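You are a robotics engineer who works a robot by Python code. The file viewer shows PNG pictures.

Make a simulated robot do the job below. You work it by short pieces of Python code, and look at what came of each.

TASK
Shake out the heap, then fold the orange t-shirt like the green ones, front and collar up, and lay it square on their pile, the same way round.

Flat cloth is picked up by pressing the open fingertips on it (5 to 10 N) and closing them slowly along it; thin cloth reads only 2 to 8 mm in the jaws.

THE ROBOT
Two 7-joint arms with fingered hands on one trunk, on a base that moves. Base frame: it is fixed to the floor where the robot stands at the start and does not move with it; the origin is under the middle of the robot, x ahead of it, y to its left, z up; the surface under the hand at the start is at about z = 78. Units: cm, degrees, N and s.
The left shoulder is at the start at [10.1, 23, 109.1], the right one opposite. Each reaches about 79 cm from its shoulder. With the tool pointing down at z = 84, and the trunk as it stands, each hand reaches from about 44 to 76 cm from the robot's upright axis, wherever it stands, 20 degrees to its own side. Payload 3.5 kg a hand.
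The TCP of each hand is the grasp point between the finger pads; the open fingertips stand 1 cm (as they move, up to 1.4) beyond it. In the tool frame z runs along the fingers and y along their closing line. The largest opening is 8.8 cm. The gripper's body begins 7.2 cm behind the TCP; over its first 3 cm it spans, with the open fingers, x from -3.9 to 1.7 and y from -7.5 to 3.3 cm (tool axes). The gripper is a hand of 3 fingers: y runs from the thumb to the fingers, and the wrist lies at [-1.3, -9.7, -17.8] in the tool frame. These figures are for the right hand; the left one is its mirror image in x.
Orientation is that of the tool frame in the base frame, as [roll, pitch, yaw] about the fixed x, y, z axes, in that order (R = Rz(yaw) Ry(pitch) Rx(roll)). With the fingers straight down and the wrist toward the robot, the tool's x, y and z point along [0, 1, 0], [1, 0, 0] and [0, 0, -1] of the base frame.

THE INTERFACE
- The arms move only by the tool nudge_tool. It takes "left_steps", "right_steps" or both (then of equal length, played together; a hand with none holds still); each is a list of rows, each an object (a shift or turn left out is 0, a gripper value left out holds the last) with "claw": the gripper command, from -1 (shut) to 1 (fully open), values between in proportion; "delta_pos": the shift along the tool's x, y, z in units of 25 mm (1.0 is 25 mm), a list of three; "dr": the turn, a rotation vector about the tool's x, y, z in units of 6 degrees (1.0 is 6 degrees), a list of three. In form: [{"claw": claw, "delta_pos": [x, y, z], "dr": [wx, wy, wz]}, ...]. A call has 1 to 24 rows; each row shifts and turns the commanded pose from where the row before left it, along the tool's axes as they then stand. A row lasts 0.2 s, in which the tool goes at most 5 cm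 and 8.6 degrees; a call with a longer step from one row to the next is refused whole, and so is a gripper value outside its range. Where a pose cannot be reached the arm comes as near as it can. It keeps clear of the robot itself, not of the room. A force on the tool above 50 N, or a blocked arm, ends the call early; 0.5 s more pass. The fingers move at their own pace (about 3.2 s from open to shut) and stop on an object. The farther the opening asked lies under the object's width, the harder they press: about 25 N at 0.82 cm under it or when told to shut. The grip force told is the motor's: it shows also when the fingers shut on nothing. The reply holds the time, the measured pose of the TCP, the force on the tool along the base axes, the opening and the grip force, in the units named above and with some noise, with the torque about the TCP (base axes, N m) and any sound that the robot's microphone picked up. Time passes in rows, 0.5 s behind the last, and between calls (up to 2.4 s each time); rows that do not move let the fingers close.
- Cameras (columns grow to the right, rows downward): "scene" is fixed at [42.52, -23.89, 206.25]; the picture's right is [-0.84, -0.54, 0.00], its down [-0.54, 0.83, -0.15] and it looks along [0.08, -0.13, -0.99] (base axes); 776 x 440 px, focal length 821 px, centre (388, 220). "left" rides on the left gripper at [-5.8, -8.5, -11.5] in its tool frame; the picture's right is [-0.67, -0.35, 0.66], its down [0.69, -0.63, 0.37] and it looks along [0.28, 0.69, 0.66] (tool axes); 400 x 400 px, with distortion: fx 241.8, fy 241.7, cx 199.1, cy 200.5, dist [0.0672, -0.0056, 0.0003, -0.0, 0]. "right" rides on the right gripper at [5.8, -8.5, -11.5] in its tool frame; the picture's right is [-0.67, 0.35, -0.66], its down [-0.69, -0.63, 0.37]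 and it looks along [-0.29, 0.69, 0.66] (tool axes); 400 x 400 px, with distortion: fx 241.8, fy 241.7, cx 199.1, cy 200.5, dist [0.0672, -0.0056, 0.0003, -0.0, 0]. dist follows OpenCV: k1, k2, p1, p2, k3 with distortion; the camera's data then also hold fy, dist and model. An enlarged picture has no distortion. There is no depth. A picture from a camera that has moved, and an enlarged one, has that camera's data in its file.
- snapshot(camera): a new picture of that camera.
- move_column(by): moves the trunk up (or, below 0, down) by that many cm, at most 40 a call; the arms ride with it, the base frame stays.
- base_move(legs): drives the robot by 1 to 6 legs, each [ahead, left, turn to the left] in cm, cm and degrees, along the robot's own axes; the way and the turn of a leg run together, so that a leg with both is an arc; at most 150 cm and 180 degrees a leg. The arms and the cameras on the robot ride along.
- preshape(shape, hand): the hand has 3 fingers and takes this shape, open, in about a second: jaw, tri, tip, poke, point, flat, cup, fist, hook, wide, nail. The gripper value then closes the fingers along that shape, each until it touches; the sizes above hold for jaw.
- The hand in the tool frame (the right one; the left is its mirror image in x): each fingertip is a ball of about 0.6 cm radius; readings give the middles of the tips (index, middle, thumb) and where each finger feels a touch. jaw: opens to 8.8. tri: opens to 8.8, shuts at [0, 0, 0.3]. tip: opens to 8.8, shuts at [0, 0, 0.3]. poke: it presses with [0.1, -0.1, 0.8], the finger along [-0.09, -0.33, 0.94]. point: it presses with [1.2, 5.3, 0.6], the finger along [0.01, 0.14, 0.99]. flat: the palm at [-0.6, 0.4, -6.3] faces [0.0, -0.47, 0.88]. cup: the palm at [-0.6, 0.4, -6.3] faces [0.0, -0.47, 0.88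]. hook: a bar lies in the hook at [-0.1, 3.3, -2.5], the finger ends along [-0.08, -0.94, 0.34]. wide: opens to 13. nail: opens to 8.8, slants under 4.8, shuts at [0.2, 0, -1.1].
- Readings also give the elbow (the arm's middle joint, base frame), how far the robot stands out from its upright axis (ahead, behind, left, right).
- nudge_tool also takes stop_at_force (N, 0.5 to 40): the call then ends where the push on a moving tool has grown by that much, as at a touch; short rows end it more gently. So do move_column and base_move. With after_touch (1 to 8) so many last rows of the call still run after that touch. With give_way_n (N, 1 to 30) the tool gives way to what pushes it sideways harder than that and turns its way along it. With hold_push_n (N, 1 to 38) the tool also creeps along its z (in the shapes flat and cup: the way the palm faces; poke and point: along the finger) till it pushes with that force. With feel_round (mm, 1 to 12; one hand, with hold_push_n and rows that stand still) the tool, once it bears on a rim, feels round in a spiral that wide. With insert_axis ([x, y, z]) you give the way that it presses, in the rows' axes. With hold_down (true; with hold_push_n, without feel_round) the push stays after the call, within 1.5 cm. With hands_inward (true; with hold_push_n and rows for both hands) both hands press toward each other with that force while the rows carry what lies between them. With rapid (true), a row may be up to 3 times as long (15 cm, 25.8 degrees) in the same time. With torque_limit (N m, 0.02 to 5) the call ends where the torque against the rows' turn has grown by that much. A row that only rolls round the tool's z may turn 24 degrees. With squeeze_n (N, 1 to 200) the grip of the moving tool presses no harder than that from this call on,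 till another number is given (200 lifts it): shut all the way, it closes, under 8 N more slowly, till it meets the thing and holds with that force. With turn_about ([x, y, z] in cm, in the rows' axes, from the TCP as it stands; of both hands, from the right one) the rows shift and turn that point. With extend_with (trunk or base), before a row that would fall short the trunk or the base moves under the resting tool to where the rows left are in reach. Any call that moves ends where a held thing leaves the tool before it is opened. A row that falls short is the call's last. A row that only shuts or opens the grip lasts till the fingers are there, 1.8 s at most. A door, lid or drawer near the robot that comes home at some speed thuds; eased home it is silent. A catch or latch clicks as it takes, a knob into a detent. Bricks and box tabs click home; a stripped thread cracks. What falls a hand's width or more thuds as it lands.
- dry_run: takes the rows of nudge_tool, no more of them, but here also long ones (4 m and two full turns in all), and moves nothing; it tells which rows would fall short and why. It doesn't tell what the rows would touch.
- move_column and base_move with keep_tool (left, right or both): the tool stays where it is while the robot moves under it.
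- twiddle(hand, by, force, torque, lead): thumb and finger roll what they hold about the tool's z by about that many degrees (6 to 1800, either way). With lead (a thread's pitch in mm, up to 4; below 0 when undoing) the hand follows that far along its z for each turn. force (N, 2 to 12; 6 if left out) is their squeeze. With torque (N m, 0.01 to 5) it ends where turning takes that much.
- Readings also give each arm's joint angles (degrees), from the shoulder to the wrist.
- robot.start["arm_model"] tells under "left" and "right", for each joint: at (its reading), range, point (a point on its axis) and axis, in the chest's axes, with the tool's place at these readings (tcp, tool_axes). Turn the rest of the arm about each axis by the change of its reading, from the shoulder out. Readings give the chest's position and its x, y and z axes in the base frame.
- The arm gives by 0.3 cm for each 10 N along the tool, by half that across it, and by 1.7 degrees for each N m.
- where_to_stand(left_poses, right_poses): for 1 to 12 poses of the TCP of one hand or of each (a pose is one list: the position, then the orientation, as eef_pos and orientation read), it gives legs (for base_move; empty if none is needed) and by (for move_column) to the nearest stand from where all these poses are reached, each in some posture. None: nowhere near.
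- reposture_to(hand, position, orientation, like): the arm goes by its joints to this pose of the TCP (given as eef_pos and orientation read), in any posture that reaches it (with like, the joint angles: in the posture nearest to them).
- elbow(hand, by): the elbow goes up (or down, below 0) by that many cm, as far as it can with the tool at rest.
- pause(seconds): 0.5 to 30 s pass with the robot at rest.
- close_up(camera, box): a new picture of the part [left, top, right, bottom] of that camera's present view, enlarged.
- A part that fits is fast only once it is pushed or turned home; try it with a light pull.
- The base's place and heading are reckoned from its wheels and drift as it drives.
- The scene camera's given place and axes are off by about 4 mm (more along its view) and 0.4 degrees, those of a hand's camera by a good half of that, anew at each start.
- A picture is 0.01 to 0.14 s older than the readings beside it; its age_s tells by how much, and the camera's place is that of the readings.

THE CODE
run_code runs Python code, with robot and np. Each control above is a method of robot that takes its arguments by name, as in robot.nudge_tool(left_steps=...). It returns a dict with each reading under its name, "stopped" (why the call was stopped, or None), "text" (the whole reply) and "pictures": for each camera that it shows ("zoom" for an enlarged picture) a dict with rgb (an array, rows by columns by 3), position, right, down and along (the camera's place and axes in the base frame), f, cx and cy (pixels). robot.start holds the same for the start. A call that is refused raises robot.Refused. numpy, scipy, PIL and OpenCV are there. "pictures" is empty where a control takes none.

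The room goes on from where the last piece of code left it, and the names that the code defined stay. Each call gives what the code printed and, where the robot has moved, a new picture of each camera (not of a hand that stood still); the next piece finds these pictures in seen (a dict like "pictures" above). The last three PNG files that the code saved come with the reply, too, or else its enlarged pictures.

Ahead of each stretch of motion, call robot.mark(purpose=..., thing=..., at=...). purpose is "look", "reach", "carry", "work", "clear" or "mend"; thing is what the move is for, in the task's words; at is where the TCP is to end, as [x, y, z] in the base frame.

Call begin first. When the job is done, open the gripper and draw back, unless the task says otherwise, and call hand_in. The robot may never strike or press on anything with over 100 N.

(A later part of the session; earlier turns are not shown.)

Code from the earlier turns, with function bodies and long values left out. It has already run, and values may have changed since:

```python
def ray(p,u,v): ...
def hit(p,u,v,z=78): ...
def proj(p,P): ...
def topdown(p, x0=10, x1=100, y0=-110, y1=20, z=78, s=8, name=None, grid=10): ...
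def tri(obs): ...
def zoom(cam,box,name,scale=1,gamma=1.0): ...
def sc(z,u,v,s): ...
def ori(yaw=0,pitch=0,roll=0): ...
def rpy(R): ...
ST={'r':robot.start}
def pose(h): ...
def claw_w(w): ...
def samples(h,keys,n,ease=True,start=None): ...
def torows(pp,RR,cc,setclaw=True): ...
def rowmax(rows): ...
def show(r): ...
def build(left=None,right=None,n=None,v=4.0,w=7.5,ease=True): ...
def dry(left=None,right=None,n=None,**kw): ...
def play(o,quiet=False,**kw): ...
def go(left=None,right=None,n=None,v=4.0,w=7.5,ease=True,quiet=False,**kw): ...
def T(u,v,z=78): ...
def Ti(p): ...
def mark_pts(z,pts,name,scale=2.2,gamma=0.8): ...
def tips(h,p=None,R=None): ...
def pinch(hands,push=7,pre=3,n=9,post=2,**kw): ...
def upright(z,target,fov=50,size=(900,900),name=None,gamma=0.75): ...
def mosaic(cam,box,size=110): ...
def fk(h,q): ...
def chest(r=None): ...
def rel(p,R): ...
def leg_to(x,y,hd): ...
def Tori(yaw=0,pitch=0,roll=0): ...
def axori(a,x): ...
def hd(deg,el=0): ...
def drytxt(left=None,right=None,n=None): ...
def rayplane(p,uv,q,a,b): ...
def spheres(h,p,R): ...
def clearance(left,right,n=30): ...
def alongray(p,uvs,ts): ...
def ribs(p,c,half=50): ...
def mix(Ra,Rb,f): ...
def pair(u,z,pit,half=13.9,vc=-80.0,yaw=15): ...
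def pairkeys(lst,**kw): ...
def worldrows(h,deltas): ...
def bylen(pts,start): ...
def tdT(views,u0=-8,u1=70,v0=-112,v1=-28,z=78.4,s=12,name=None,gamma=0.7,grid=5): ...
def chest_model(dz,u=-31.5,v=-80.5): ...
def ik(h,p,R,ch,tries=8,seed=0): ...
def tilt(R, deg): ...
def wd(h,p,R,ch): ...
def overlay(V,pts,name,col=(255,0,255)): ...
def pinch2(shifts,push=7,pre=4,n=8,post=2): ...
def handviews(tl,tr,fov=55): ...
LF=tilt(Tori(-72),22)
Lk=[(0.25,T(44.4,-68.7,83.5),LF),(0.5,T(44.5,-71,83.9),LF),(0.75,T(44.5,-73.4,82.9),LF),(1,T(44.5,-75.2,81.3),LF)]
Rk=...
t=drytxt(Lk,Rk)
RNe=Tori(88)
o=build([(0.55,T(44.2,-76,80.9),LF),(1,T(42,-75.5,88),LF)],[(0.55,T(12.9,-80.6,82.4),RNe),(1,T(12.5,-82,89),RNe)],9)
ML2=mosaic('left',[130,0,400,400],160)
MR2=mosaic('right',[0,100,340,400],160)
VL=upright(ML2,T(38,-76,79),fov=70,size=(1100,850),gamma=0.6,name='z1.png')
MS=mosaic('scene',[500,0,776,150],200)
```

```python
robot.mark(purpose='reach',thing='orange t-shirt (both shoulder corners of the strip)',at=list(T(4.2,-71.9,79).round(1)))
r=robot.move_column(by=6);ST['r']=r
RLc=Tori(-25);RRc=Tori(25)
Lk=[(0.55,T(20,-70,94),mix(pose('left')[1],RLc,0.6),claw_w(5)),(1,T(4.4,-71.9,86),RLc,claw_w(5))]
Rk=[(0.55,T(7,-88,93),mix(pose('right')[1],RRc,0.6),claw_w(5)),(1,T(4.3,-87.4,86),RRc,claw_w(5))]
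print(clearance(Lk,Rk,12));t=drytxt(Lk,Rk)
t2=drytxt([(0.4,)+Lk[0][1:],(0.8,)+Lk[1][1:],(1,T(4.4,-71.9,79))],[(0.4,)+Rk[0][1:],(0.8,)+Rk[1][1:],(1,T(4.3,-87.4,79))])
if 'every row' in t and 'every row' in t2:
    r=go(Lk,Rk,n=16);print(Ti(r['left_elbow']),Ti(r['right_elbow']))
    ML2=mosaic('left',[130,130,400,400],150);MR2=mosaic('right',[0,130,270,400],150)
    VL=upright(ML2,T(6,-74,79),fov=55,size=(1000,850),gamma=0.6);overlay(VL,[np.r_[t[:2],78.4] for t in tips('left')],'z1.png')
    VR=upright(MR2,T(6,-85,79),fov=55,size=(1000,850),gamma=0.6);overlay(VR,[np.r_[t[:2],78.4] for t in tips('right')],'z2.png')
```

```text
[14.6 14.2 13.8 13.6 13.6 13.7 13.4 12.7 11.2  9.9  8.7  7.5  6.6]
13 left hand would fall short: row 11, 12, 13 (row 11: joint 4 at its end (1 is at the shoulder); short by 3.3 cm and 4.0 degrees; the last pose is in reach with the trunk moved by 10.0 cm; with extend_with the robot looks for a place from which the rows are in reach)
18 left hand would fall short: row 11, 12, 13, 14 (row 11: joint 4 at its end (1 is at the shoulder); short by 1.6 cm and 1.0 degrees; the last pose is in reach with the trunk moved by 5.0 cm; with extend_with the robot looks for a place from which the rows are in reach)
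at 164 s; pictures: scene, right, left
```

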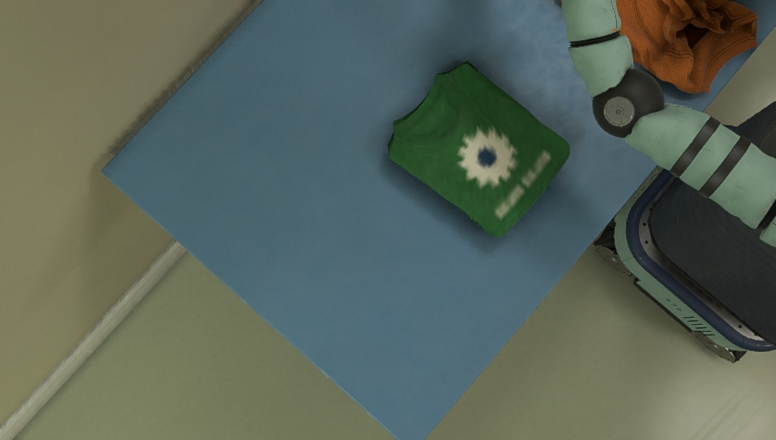

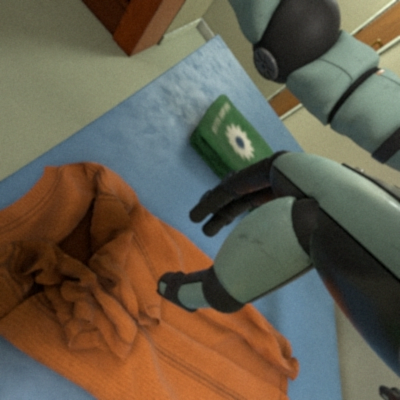

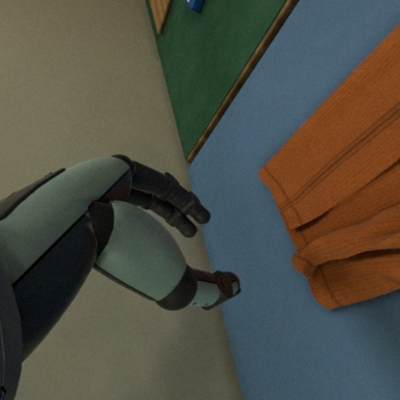

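```python
r=robot.base_move(legs=[[-4.5,0,0]]);ST['r']=r;print(r['stopped'],Ti(r['robot x, y, heading'][:2]+[0]))
Lk=[(0.55,T(18,-71,93),mix(pose('left')[1],RLc,0.6),claw_w(5)),(1,T(4.4,-71.9,85.5),RLc,claw_w(5))]
Rk=[(0.55,T(5.5,-87.5,92),mix(pose('right')[1],RRc,0.6),claw_w(5)),(1,T(4.3,-87.4,85.5),RRc,claw_w(5))]
print(clearance(Lk,Rk,12));t=drytxt(Lk,Rk)
t2=drytxt([(0.4,)+Lk[0][1:],(0.8,)+Lk[1][1:],(1,T(4.4,-71.9,79))],[(0.4,)+Rk[0][1:],(0.8,)+Rk[1][1:],(1,T(4.3,-87.4,79))])
if 'every row' in t and 'every row' in t2:
    r=go(Lk,Rk,n=15);print(Ti(r['left_elbow']),Ti(r['right_elbow']))
    ML2=mosaic('left',[130,130,400,400],150);MR2=mosaic('right',[0,130,270,400],150)
    VL=upright(ML2,T(6,-74,79),fov=55,size=(1000,850),gamma=0.6);overlay(VL,[np.r_[t[:2],78.4] for t in tips('left')],'z1.png')
    VR=upright(MR2,T(6,-85,79),fov=55,size=(1000,850),gamma=0.6);overlay(VR,[np.r_[t[:2],78.4] for t in tips('right')],'z2.png')
```

```text
None [-35.10850958 -80.72899761   0.        ]
[14.5 14.  13.1 12.5 12.2 12.  11.8 11.3 10.   9.   8.1  7.3  6.6]
12 every row is in reach
16 every row is in reach
left [24.58, -84.13, 85.49] [-179.8, 0.1, 56.7] F [-1.1, 0.5, -0.8] w 4.88 g 0.1 elb [14.5, -60.1, 80.9] q [42.2, 22.0, -23.8, 144.2, 99.5, -163.2, 106.6]
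right [22.23, -99.51, 85.48] [-180.0, 0.0, 106.8] F [0.0, -0.7, -0.5] w 4.8 g 0.0 elb [13.6, -132.2, 103.6] q [84.9, 56.7, -69.5, 144.2, 78.1, -102.0, 113.6]
t 169.1 stopped None base [-15.87, -87.28, -8.5] chest [-11.24, -87.97, 105.86] trunk [-14.2, 31.2]
  | left joints allow a turn about the tool's z of: [150.0, 0.0] | right joints allow a turn about the tool's z of: [30.0, -160.0]
[ -8.91676957 -49.48324181  80.9       ] [   0.50093252 -120.97119106  103.6       ]
at 169 s; pictures: scene, right, left, z1.png, z2.png
```

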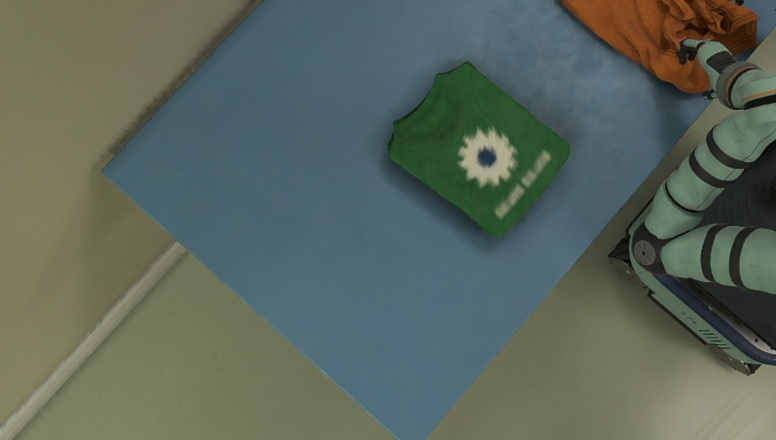

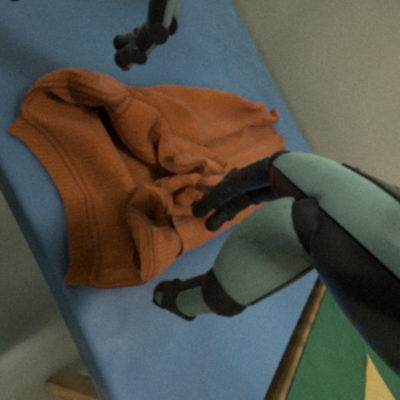

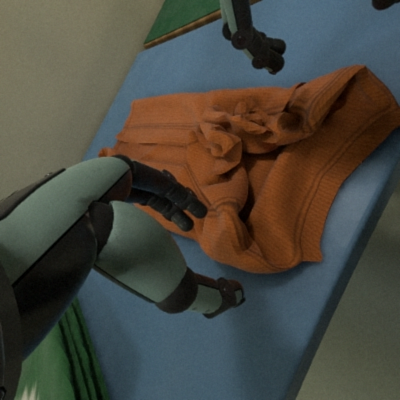

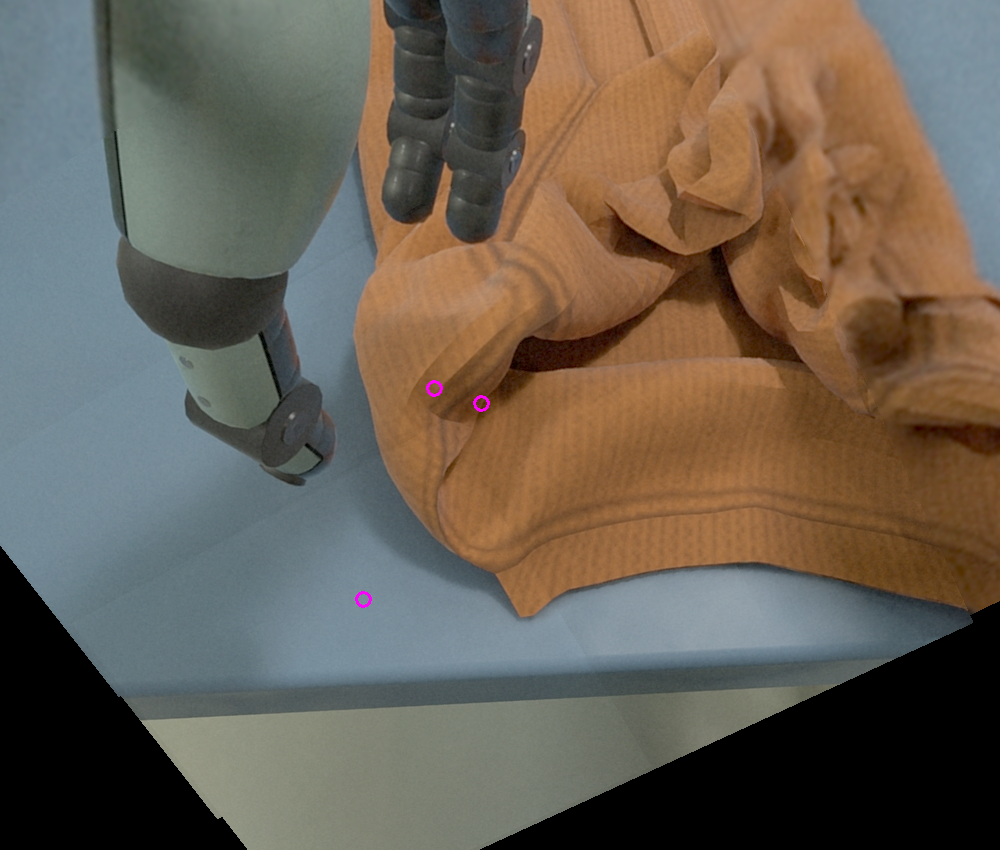

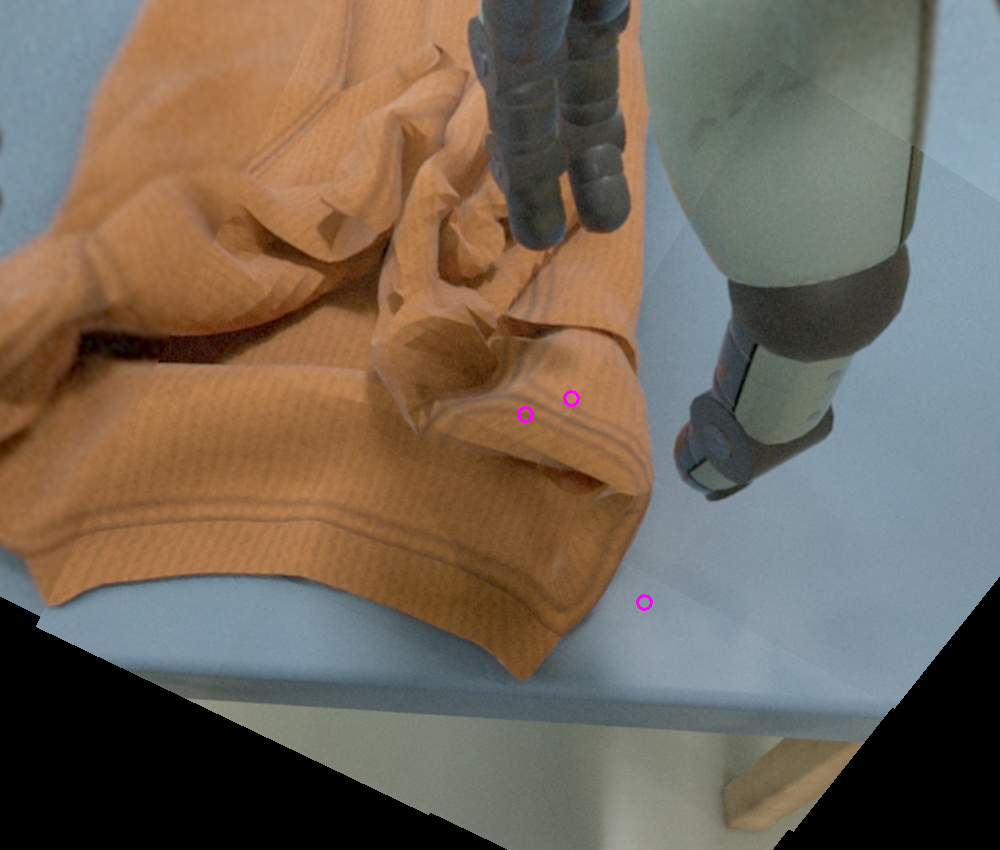

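```python
for nm,a,b in [('jL',(540,295),(97,268)),('neckL tip',(525,617),(52,605)),('neckL base',(490,565),(25,548)),('flap tip R',(873,412),(418,430)),('neckR tip',(972,612),(525,680))]:
    X,e=tri([(VL,*a),(VR,*b)]);print(nm,Ti(X).round(1),e)
print(Ti(hit(VR,640,497,80.3)).round(1),Ti(hit(VR,565,630,78.6)).round(1),Ti(hit(VL,358,330,80.5)).round(1),Ti(hit(VL,400,490,79.8)).round(1))
r=robot.elbow(hand='left',by=18);ST['r']=r;show(r);print(Ti(r['left_elbow']))
```

```text
jL [  7.7 -75.   82.3] [array([ 0.1, -5.3]), array([-0.1,  5.2])]
neckL tip [  1.  -74.4  77.9] [array([0.4, 7.1]), array([ 1.3, -6.9])]
neckL base [  2.1 -73.6  78.6] [array([0.2, 5.7]), array([ 0.9, -5.5])]
flap tip R [  5.  -83.1  80.3] [array([0.1, 4.2]), array([ 0.3, -4.2])]
neckR tip [  0.7 -85.9  76.6] [array([ 5.9, 22.1]), array([ -0.4, -23.1])]
[  3.3 -88.4  80.3] [  0.7 -86.8  78.6] [  8.1 -70.4  80.5] [  3.8 -71.5  79.8]
left [24.54, -84.15, 85.5] [-179.8, 0.0, 56.6] F [-2.0, 1.5, -1.0] w 4.88 g 0.1 elb [14.6, -60.1, 81.0] q [42.3, 22.2, -24.0, 144.3, 99.5, -163.2, 106.8]
right [22.22, -99.52, 85.49] [-180.0, 0.0, 106.8] F [0.4, -0.5, -0.4] w 4.8 g 0.0 elb [13.6, -132.2, 103.6] q [84.9, 56.7, -69.5, 144.2, 78.1, -102.0, 113.5]
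t 169.6 stopped None base [-15.87, -87.28, -8.5] chest [-11.24, -87.98, 105.85] trunk [-14.2, 31.2]
  | left hand out of reach, approached as far as the arm can: row 1
[ -8.81779693 -49.46894437  81.        ]
at 170 s; pictures: scene
```

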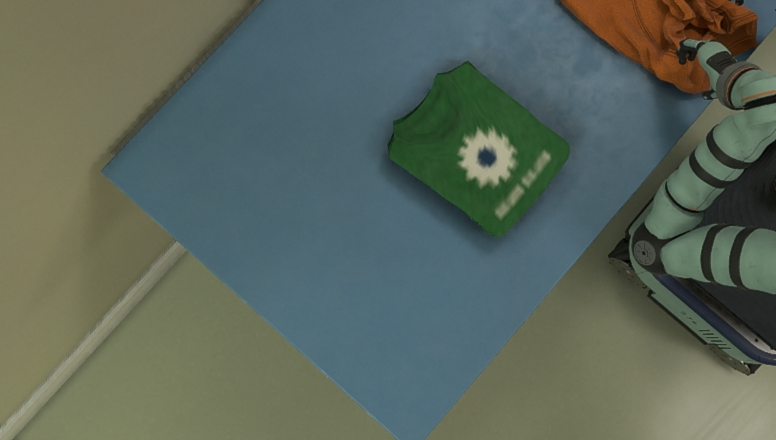

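```python
RLc=Tori(-25,6);RRc=Tori(25,6)
Lk=[(1,T(4.6,-72.0,80.0),RLc)];Rk=[(1,T(4.5,-87.5,80.0),RRc)]
t=drytxt(Lk,Rk)
if 'every row' in t:
    r=go(Lk,Rk,n=6);print(Ti(r['left_elbow']))
    r=robot.elbow(hand='left',by=18);ST['r']=r;show(r);print(Ti(r['left_elbow']))
    VL,VR=handviews((6,-74,79),(6,-85,79))
```

```text
2 every row is in reach
left [24.6, -84.32, 79.94] [173.8, -0.1, 57.0] F [-0.7, 1.9, 1.3] w 4.88 g 0.0 elb [3.7, -61.2, 75.8] q [22.3, 13.0, -24.0, 143.7, 51.7, -126.3, 59.2]
right [22.33, -99.67, 79.97] [174.2, 0.0, 106.9] F [-0.8, 1.2, 0.4] w 4.8 g 0.0 elb [8.7, -132.3, 91.7] q [58.5, 49.7, -60.2, 143.5, 57.4, -107.1, 102.6]
t 171.3 stopped None base [-15.87, -87.28, -8.5] chest [-11.28, -87.97, 105.83] trunk [-14.2, 31.2]
  | left joints allow a turn about the tool's z of: [310.0, -40.0] | right joints allow a turn about the tool's z of: [30.0, -320.0]
[-19.44854265 -52.1160646   75.8       ]
left [24.61, -84.3, 79.95] [173.8, -0.2, 57.1] F [-1.3, 0.3, 1.7] w 4.88 g 0.0 elb [9.1, -55.1, 79.2] q [30.1, 28.6, -31.9, 144.2, 55.8, -121.1, 74.4]
right [22.35, -99.66, 79.99] [174.2, 0.1, 106.9] F [0.1, 0.6, 0.6] w 4.8 g 0.1 elb [8.7, -132.3, 91.7] q [58.6, 49.7, -60.2, 143.6, 57.5, -107.2, 102.7]
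t 172.1 stopped None base [-15.87, -87.28, -8.5] chest [-11.25, -87.95, 105.83] trunk [-14.2, 31.2]
  | left hand out of reach, approached as far as the arm can: row 1
[-14.97616415 -45.30667178  79.2       ]
at 172 s; pictures: scene, right, left, z1.png, z2.png
```

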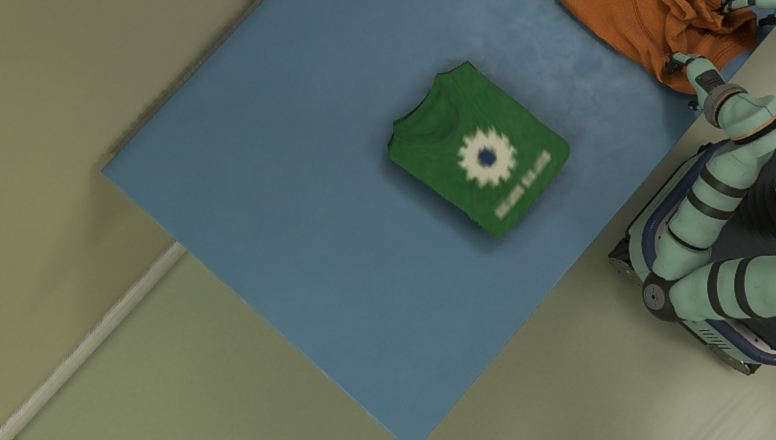

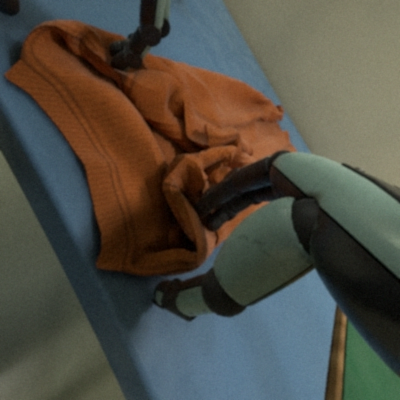

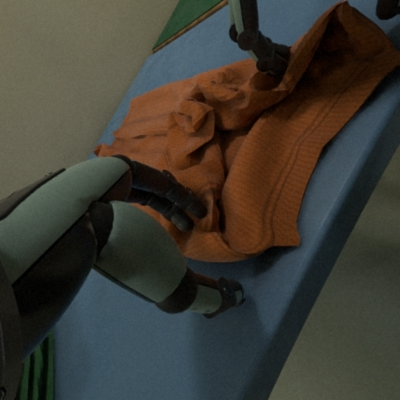

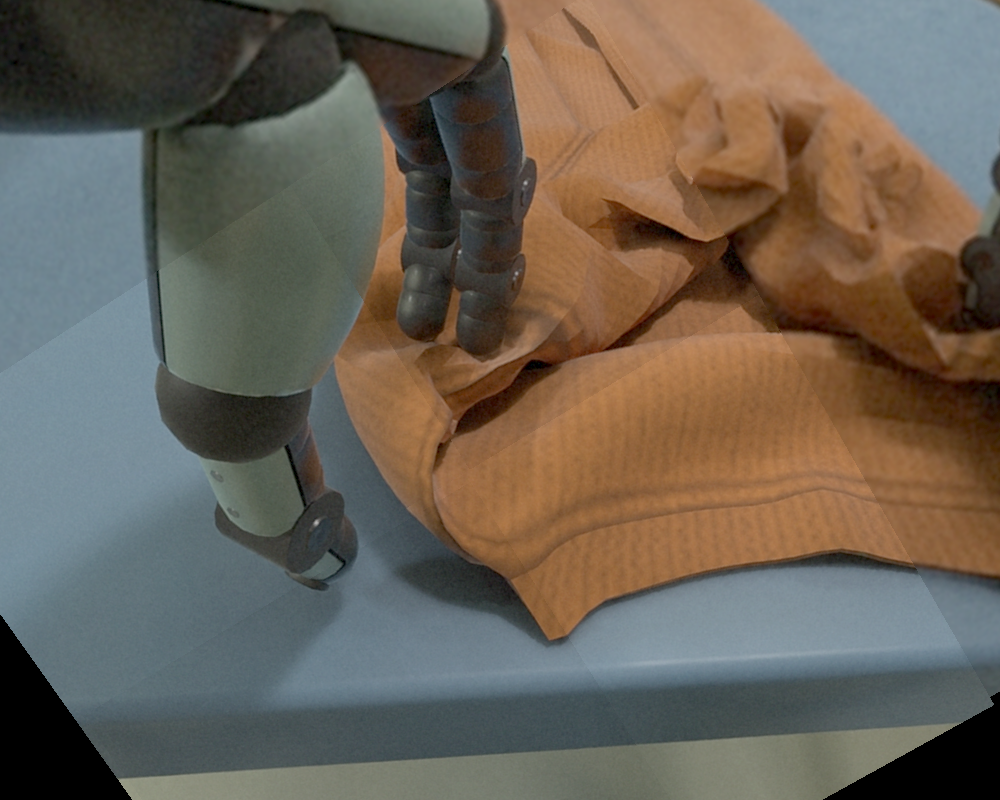

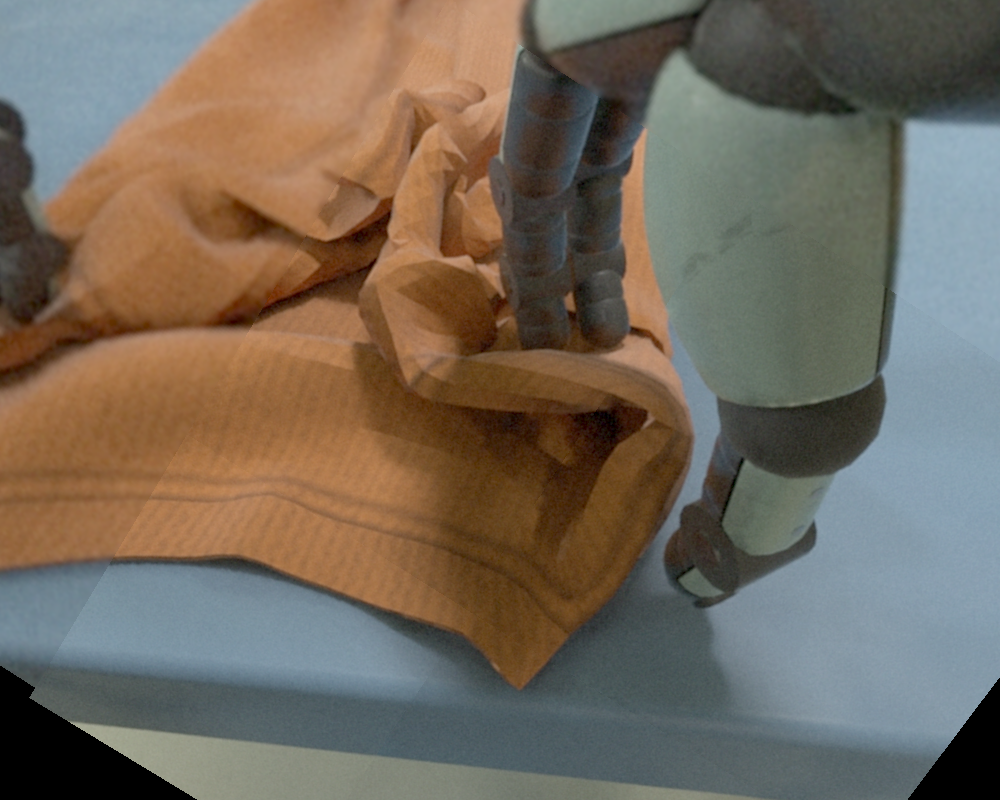

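```python
r=pinch2({'left':1.0,'right':1.0},pre=4,n=10)
pl=Ti(r['left_eef_pos']);pr=Ti(r['right_eef_pos'])
robot.mark(purpose='work',thing='orange t-shirt (fold the collar end over onto the hem)',at=list(T(44,-72,82).round(1)))
Lk=[(1,T(8.3,pl[1],86),Tori(-25,0))];Rk=[(1,T(8.3,pr[1],86),Tori(25,0))]
t=drytxt(Lk,Rk)
if 'every row' in t:
    r=go(Lk,Rk,n=6)
VL,VR=handviews((8,-76,83),(8,-83,83),fov=65)
```

```text
left [25.52, -84.94, 79.27] [173.6, 0.0, 56.9] F [-2.3, 2.0, 8.6] w 0.0 g 25.3 elb [9.4, -55.3, 79.2] q [30.7, 28.4, -32.3, 141.4, 53.6, -117.4, 72.0]
right [23.39, -99.31, 79.14] [173.9, 0.1, 107.0] F [-1.2, 0.0, 6.1] w 0.66 g 24.5 elb [8.7, -131.9, 91.2] q [58.1, 48.8, -60.7, 140.6, 54.8, -104.1, 100.0]
t 175.8 stopped None base [-15.87, -87.28, -8.5] chest [-11.37, -87.94, 105.83] trunk [-14.2, 31.2]
  | left joints allow a turn about the tool's z of: [310.0, -50.0] | right joints allow a turn about the tool's z of: [30.0, -310.0]
left [  5.5 -72.5  79.3] [[-0.67, 0.23, 0.38], [0.89, 0.32, 0.19], [0.17, -1.02, 0.37]] [-15. -45.  79.]
right [  5.5 -87.   79.1] [[0.51, 0.93, 0.27], [-1.07, 0.72, 0.18], [0.1, -0.38, 0.01]] [  -4. -121.   91.]
2 every row is in reach
left [28.25, -85.28, 85.79] [-179.8, 0.3, 56.9] F [0.1, -0.2, -2.0] w 0.0 g 25.2 elb [17.9, -58.0, 84.2] q [48.7, 29.1, -26.2, 136.7, 88.2, -142.0, 94.0]
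right [26.17, -99.72, 85.64] [179.9, -0.1, 106.5] F [0.5, 0.3, 0.2] w 0.27 g 24.9 elb [12.7, -131.4, 97.3] q [71.9, 50.5, -53.6, 136.2, 80.6, -109.3, 101.7]
t 178.5 stopped None base [-15.87, -87.28, -8.5] chest [-11.21, -87.98, 105.83] trunk [-14.2, 31.2]
  | left joints allow a turn about the tool's z of: [140.0, -40.0] | right joints allow a turn about the tool's z of: [40.0, -140.0]
at 179 s; pictures: scene, right, left, z1.png, z2.png
```

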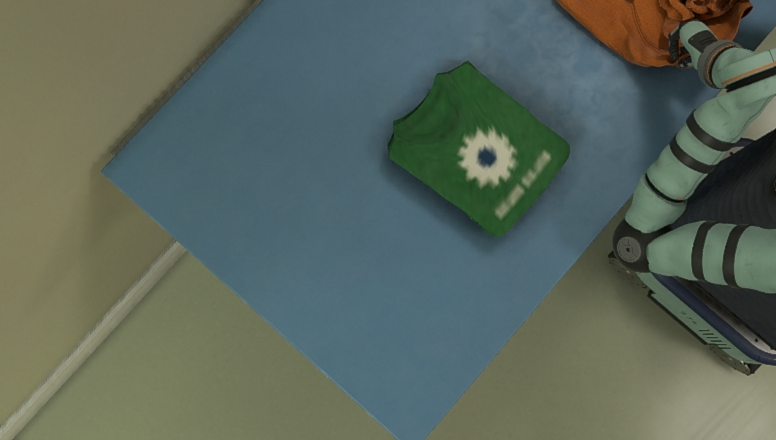

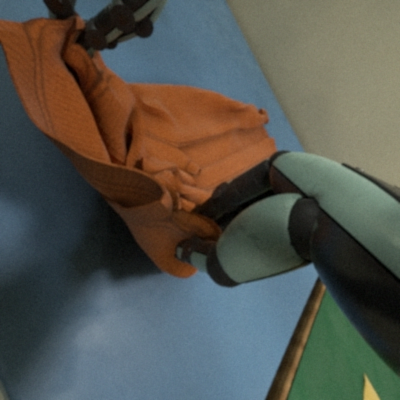

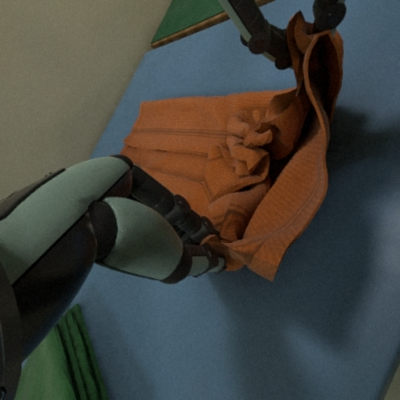

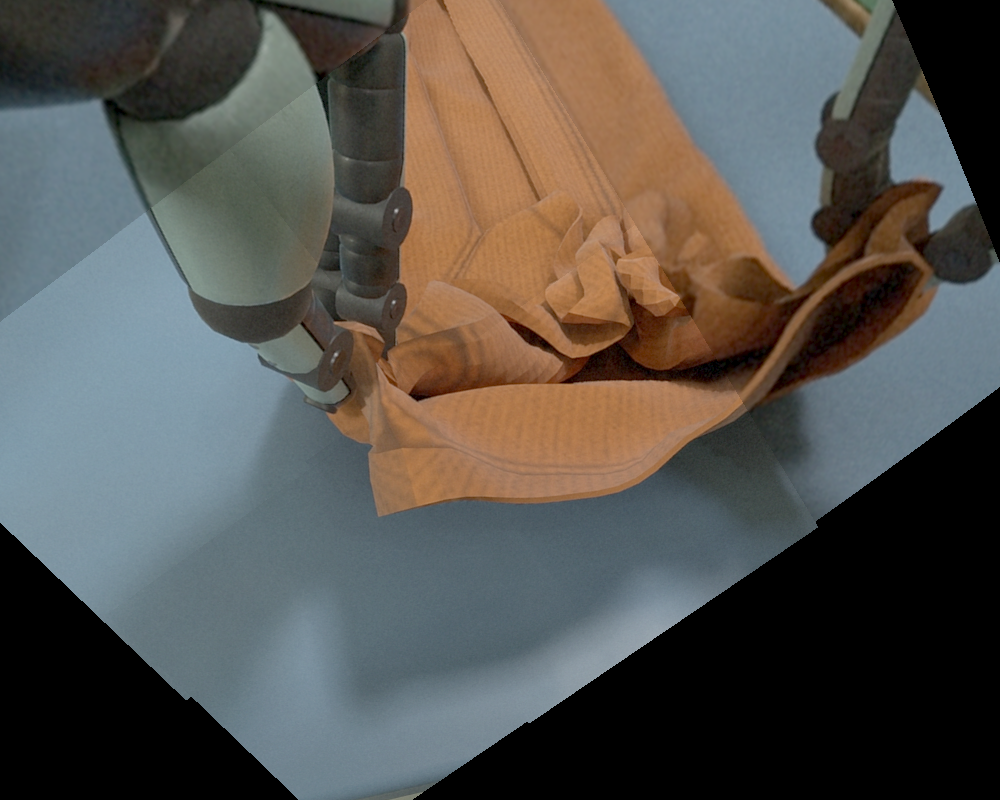

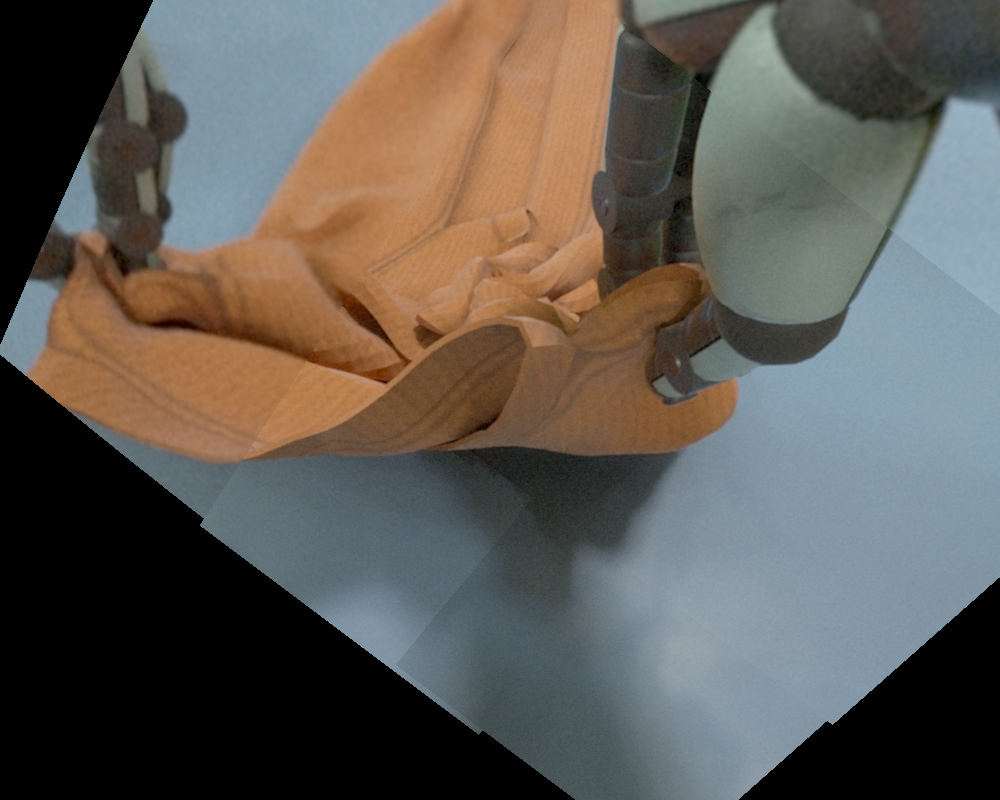

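```python
Lk=[(0.55,T(12,-71.8,92),Tori(-22,0)),(1,T(17,-71.5,95.8),Tori(-20,0))];Rk=[(0.55,T(12,-87.5,92),Tori(22,0)),(1,T(17,-87.7,95.8),Tori(20,0))]
t=drytxt(Lk,Rk)
if 'every row' in t:
    r=go(Lk,Rk,n=8,quiet=True);print(Ti(r['left_elbow']),Ti(r['right_elbow']),r['stopped'])
    if r['left_elbow'][2]>90 and not r['stopped']:
        r=robot.base_move(legs=[[8.3,0,0]]);ST['r']=r;show(r);print(Ti(r['robot x, y, heading'][:2]+[0]),Ti(r['left_eef_pos']),Ti(r['right_eef_pos']))
VL,VR=handviews((28,-77,85),(28,-82,85),fov=75)
```

```text
5 every row is in reach
[  1.45773165 -45.76172001  95.7       ] [   1.99649117 -118.73438433  104.4       ] None
left [45.19, -86.85, 95.85] [179.7, -0.3, 61.7] F [-1.6, 0.7, 1.3] w 0.0 g 24.8 elb [33.6, -59.1, 95.7] q [72.0, 38.9, -25.5, 118.8, 100.9, -136.2, 95.2]
right [42.89, -102.82, 95.87] [180.0, -0.1, 102.0] F [0.6, -0.2, -0.2] w 0.27 g 25.3 elb [23.6, -131.4, 104.5] q [86.9, 51.7, -47.1, 117.6, 96.9, -109.7, 93.1]
t 183.1 stopped None base [-8.46, -88.65, -8.2] chest [-2.91, -89.18, 105.82] trunk [-14.2, 31.2]
[-27.55896759 -81.0226228    0.        ] [ 25.28249894 -71.57053757  95.85      ] [ 25.28942978 -87.70530908  95.87      ]
at 186 s; pictures: scene, right, left, z1.png, z2.png
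```

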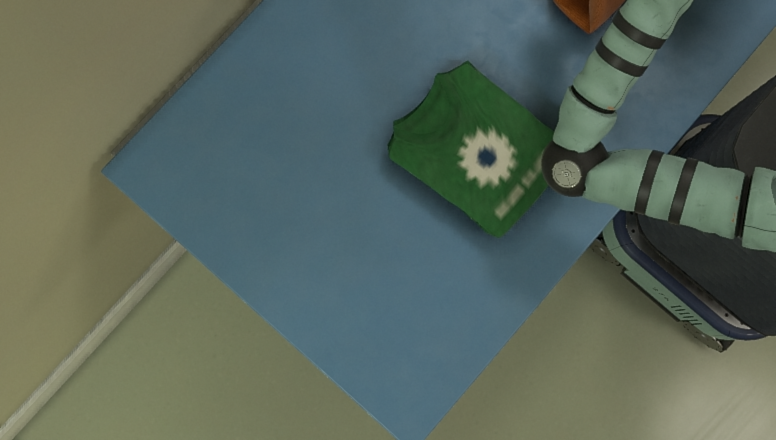

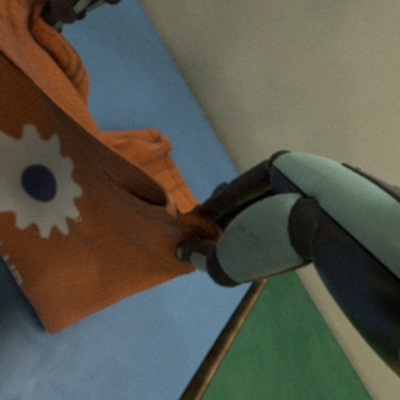

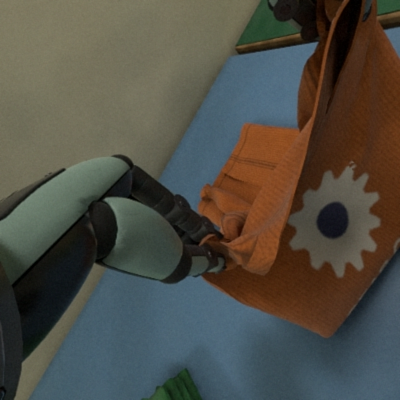

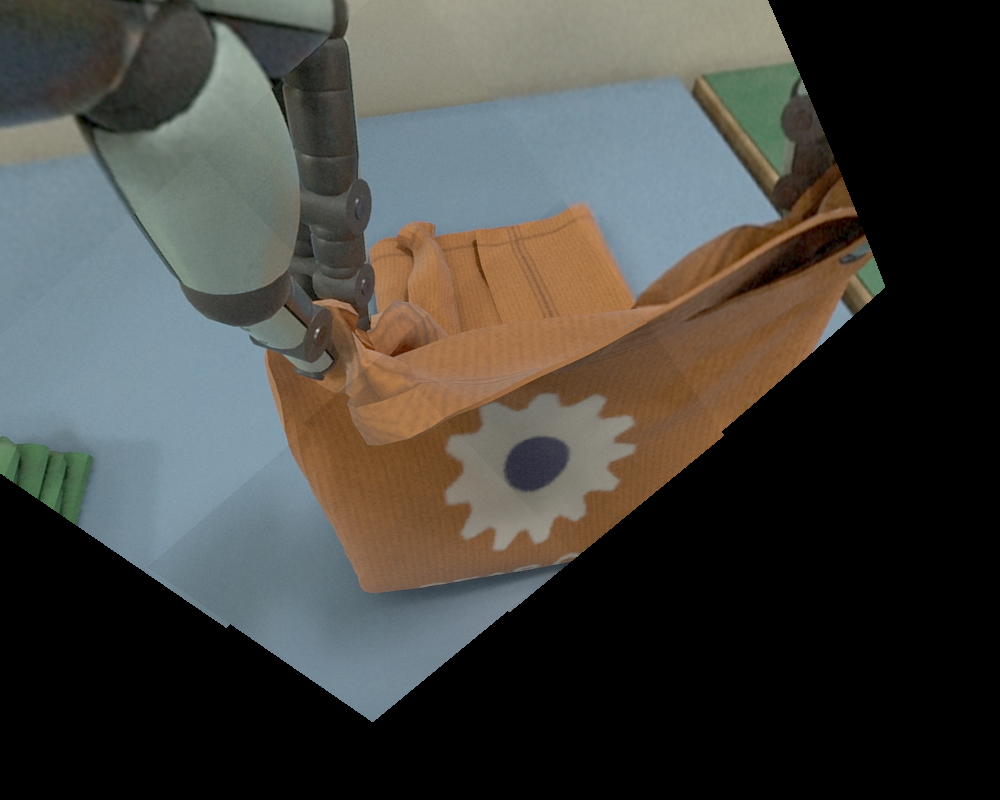

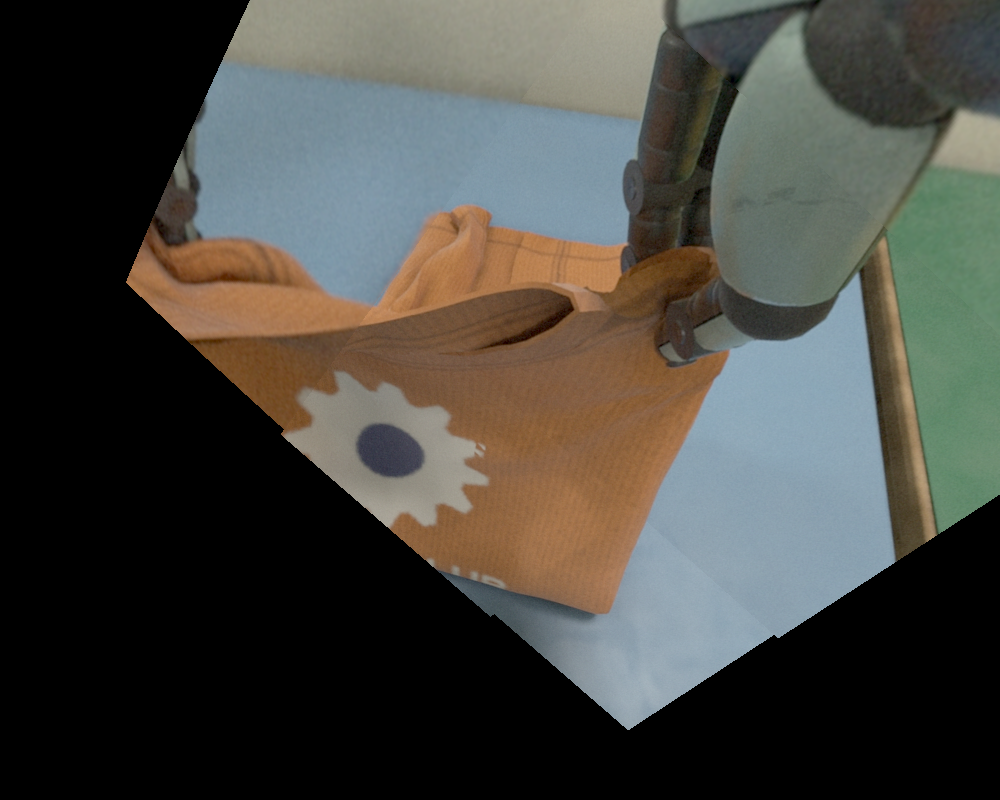

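```python
print([Ti(hit(VL,*uv,zz)).round(1).tolist() for uv,zz in [((585,207),79.3),((520,222),78.9),((378,243),79.2),((365,590),78.8),((632,305),79.2)]])
print([Ti(hit(VR,*uv,zz)).round(1).tolist() for uv,zz in [((560,238),78.9),((432,215),79.2),((608,612),78.8)]])
print(Ti(tri([(VL,537,463),(VR,390,450)])[0]))
```

```text
[[47.0, -88.2, 79.3], [46.9, -82.9, 78.9], [46.7, -71.8, 79.2], [21.9, -68.4, 78.8], [36.7, -88.4, 79.2]]
[[46.7, -82.1, 78.9], [46.4, -71.8, 79.2], [20.7, -89.5, 78.8]]
[ 24.02263157 -77.82648472  85.51266732]
at 186 s; pictures: none, as the robot has not moved
```

```python
arc=[(0.27,32,94.3),(0.55,38.5,90.6),(0.8,43.5,86),(1,46,82.6)]
Lk=[(f,T(u,-71.4,z),Tori(-20,0)) for f,u,z in arc];Rk=[(f,T(u,-87.8,z),Tori(20,0)) for f,u,z in arc]
t=drytxt(Lk,Rk)
if 'every row' in t:
    r=go(Lk,Rk,n=15);print(Ti(r['left_elbow']),Ti(r['right_elbow']))
    VL,VR=handviews((44,-77,80),(44,-82,80),fov=75)
    MS=mosaic('scene',[500,0,776,150],200);tdT([MS],u0=-3,u1=42,v0=-100,v1=-50,s=18,z=79.3,name='z3.png',grid=2)
```

```text
9 every row is in reach
left [65.75, -89.67, 82.58] [-179.9, -0.2, 61.7] F [-1.6, 1.0, -0.8] w 0.0 g 25.0 elb [34.0, -68.5, 94.3] q [76.3, 21.1, -23.4, 57.3, 59.0, -84.0, 33.4]
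right [63.45, -105.88, 82.58] [-179.9, -0.1, 102.0] F [0.7, -0.2, 0.9] w 0.27 g 24.8 elb [27.6, -120.8, 98.3] q [84.0, 27.2, -46.2, 54.9, 71.4, -73.3, 40.0]
t 192.7 stopped None base [-8.48, -88.65, -8.2] chest [-2.81, -89.19, 105.8] trunk [-14.2, 31.2]
  | left joints allow a turn about the tool's z of: [40.0, -70.0] | right joints allow a turn about the tool's z of: [60.0, -30.0]
[ 11.58388006 -55.00894221  94.3       ] [  12.72719348 -107.68666838   98.3       ]
at 193 s; pictures: scene, right, left, z1.png, z2.png, z3.png
```

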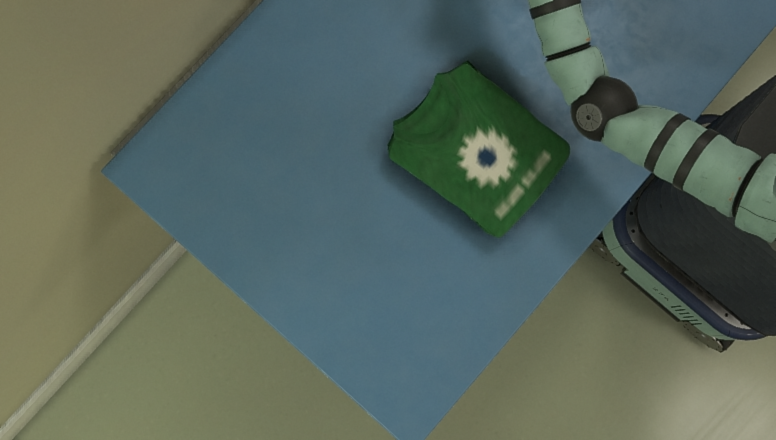

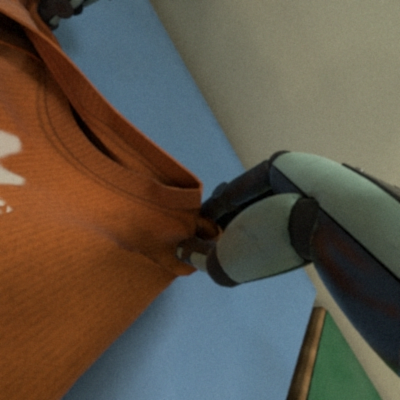

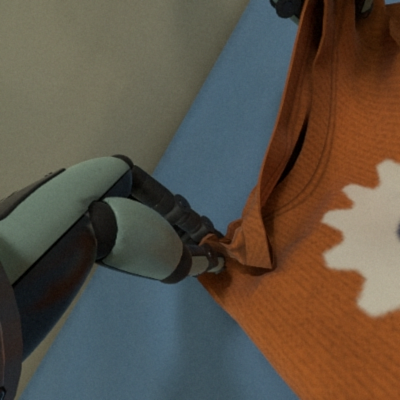

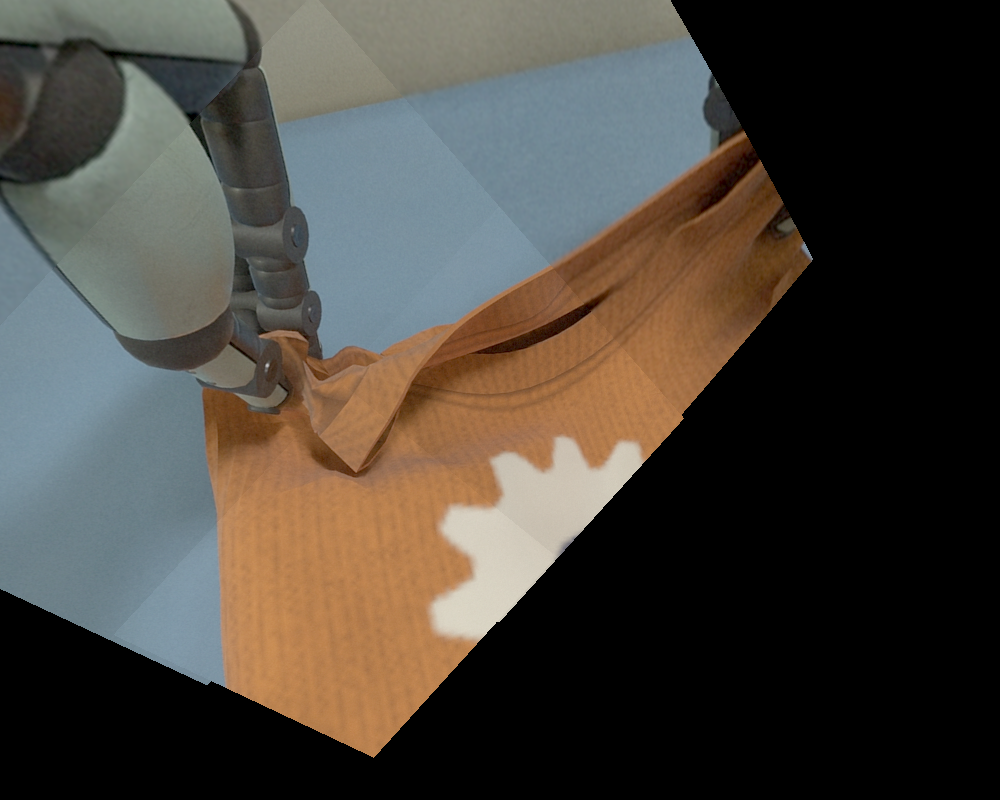

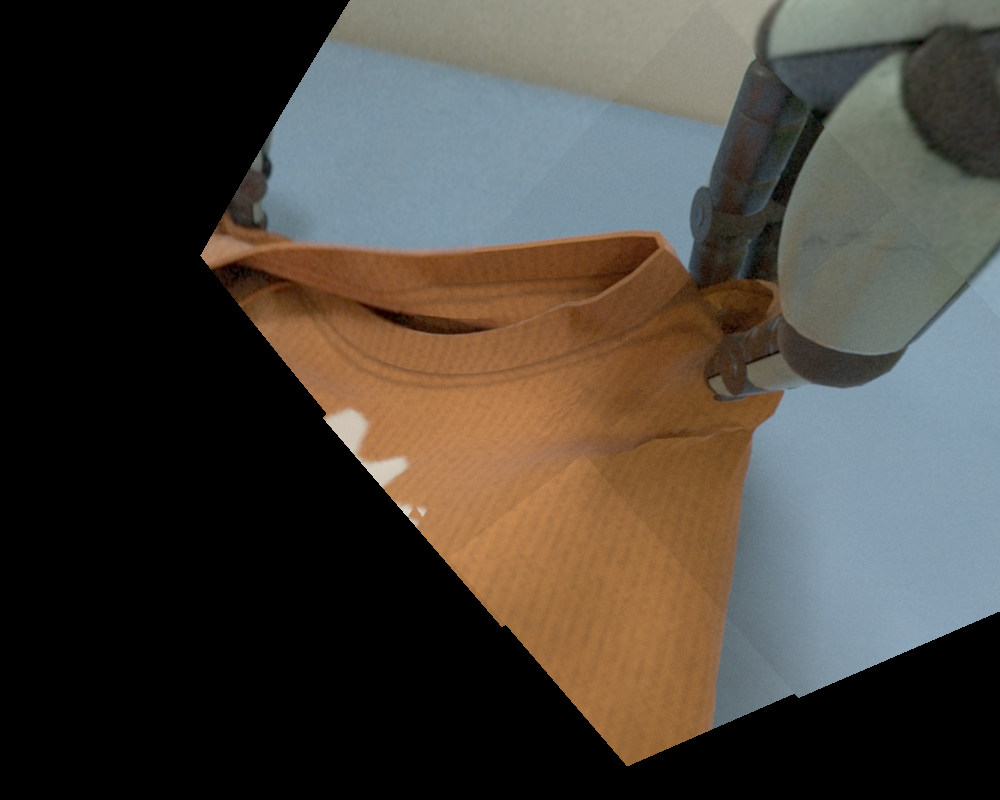

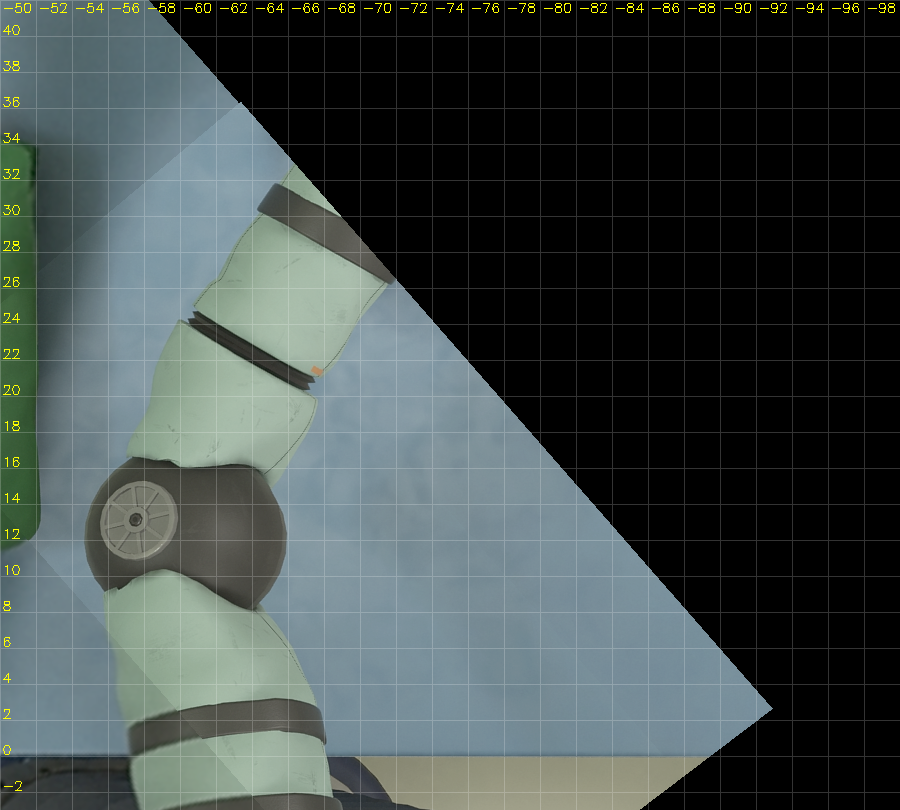

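```python
r=go([(1,T(46.3,-71.2,81.1),Tori(-20,0))],[(1,T(46.3,-88,81.1),Tori(20,0))],n=3,quiet=True)
robot.mark(purpose='clear',thing='orange t-shirt (folded)',at=list(T(44,-70,89).round(1)))
Lk=[(0.45,T(49.2,-72,81.4),Tori(-20,8)),(0.7,T(48.5,-71,85.5),Tori(-22,8)),(1,T(43,-70,90),Tori(-25,0))]
Rk=[(0.45,T(49.2,-87.2,81.4),Tori(20,8)),(0.7,T(48.5,-88.2,85.5),Tori(22,8)),(1,T(43,-89.2,90),Tori(25,0))]
t=drytxt(Lk,Rk)
if 'every row' in t:
    o=build(Lk,Rk,13)
    for h in o:
        o[h]=[{'claw':0}]+o[h] if False else o[h]
        for x in o[h]: x['claw']=round(claw_w(4.5),3)
    r=play(o)
    ML2=mosaic('left',[130,0,400,400],160);MR2=mosaic('right',[0,0,270,400],160)
    VL=upright(ML2,T(42,-77,80),fov=65,size=(1100,850),gamma=0.6,name='z1.png');VR=upright(MR2,T(42,-82,80),fov=65,size=(1100,850),gamma=0.6,name='z2.png')
```

```text
7 every row is in reach
left [63.01, -87.81, 89.97] [-179.7, -0.2, 56.7] F [-1.4, 1.5, 1.3] w 4.45 g 0.1 elb [34.5, -65.8, 95.6] q [76.9, 26.5, -19.6, 70.7, 71.2, -100.6, 38.4]
right [60.17, -106.87, 89.99] [179.7, 0.0, 106.6] F [0.0, -0.2, 0.1] w 4.56 g 0.0 elb [26.8, -124.9, 100.4] q [84.9, 35.8, -42.6, 70.5, 81.0, -85.8, 44.4]
t 197.8 stopped None base [-8.48, -88.65, -8.2] chest [-2.8, -89.19, 105.79] trunk [-14.2, 31.2]
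  | left joints allow a turn about the tool's z of: [50.0, -90.0] | right joints allow a turn about the tool's z of: [90.0, -50.0]
at 198 s; pictures: scene, right, left, z1.png, z2.png
```

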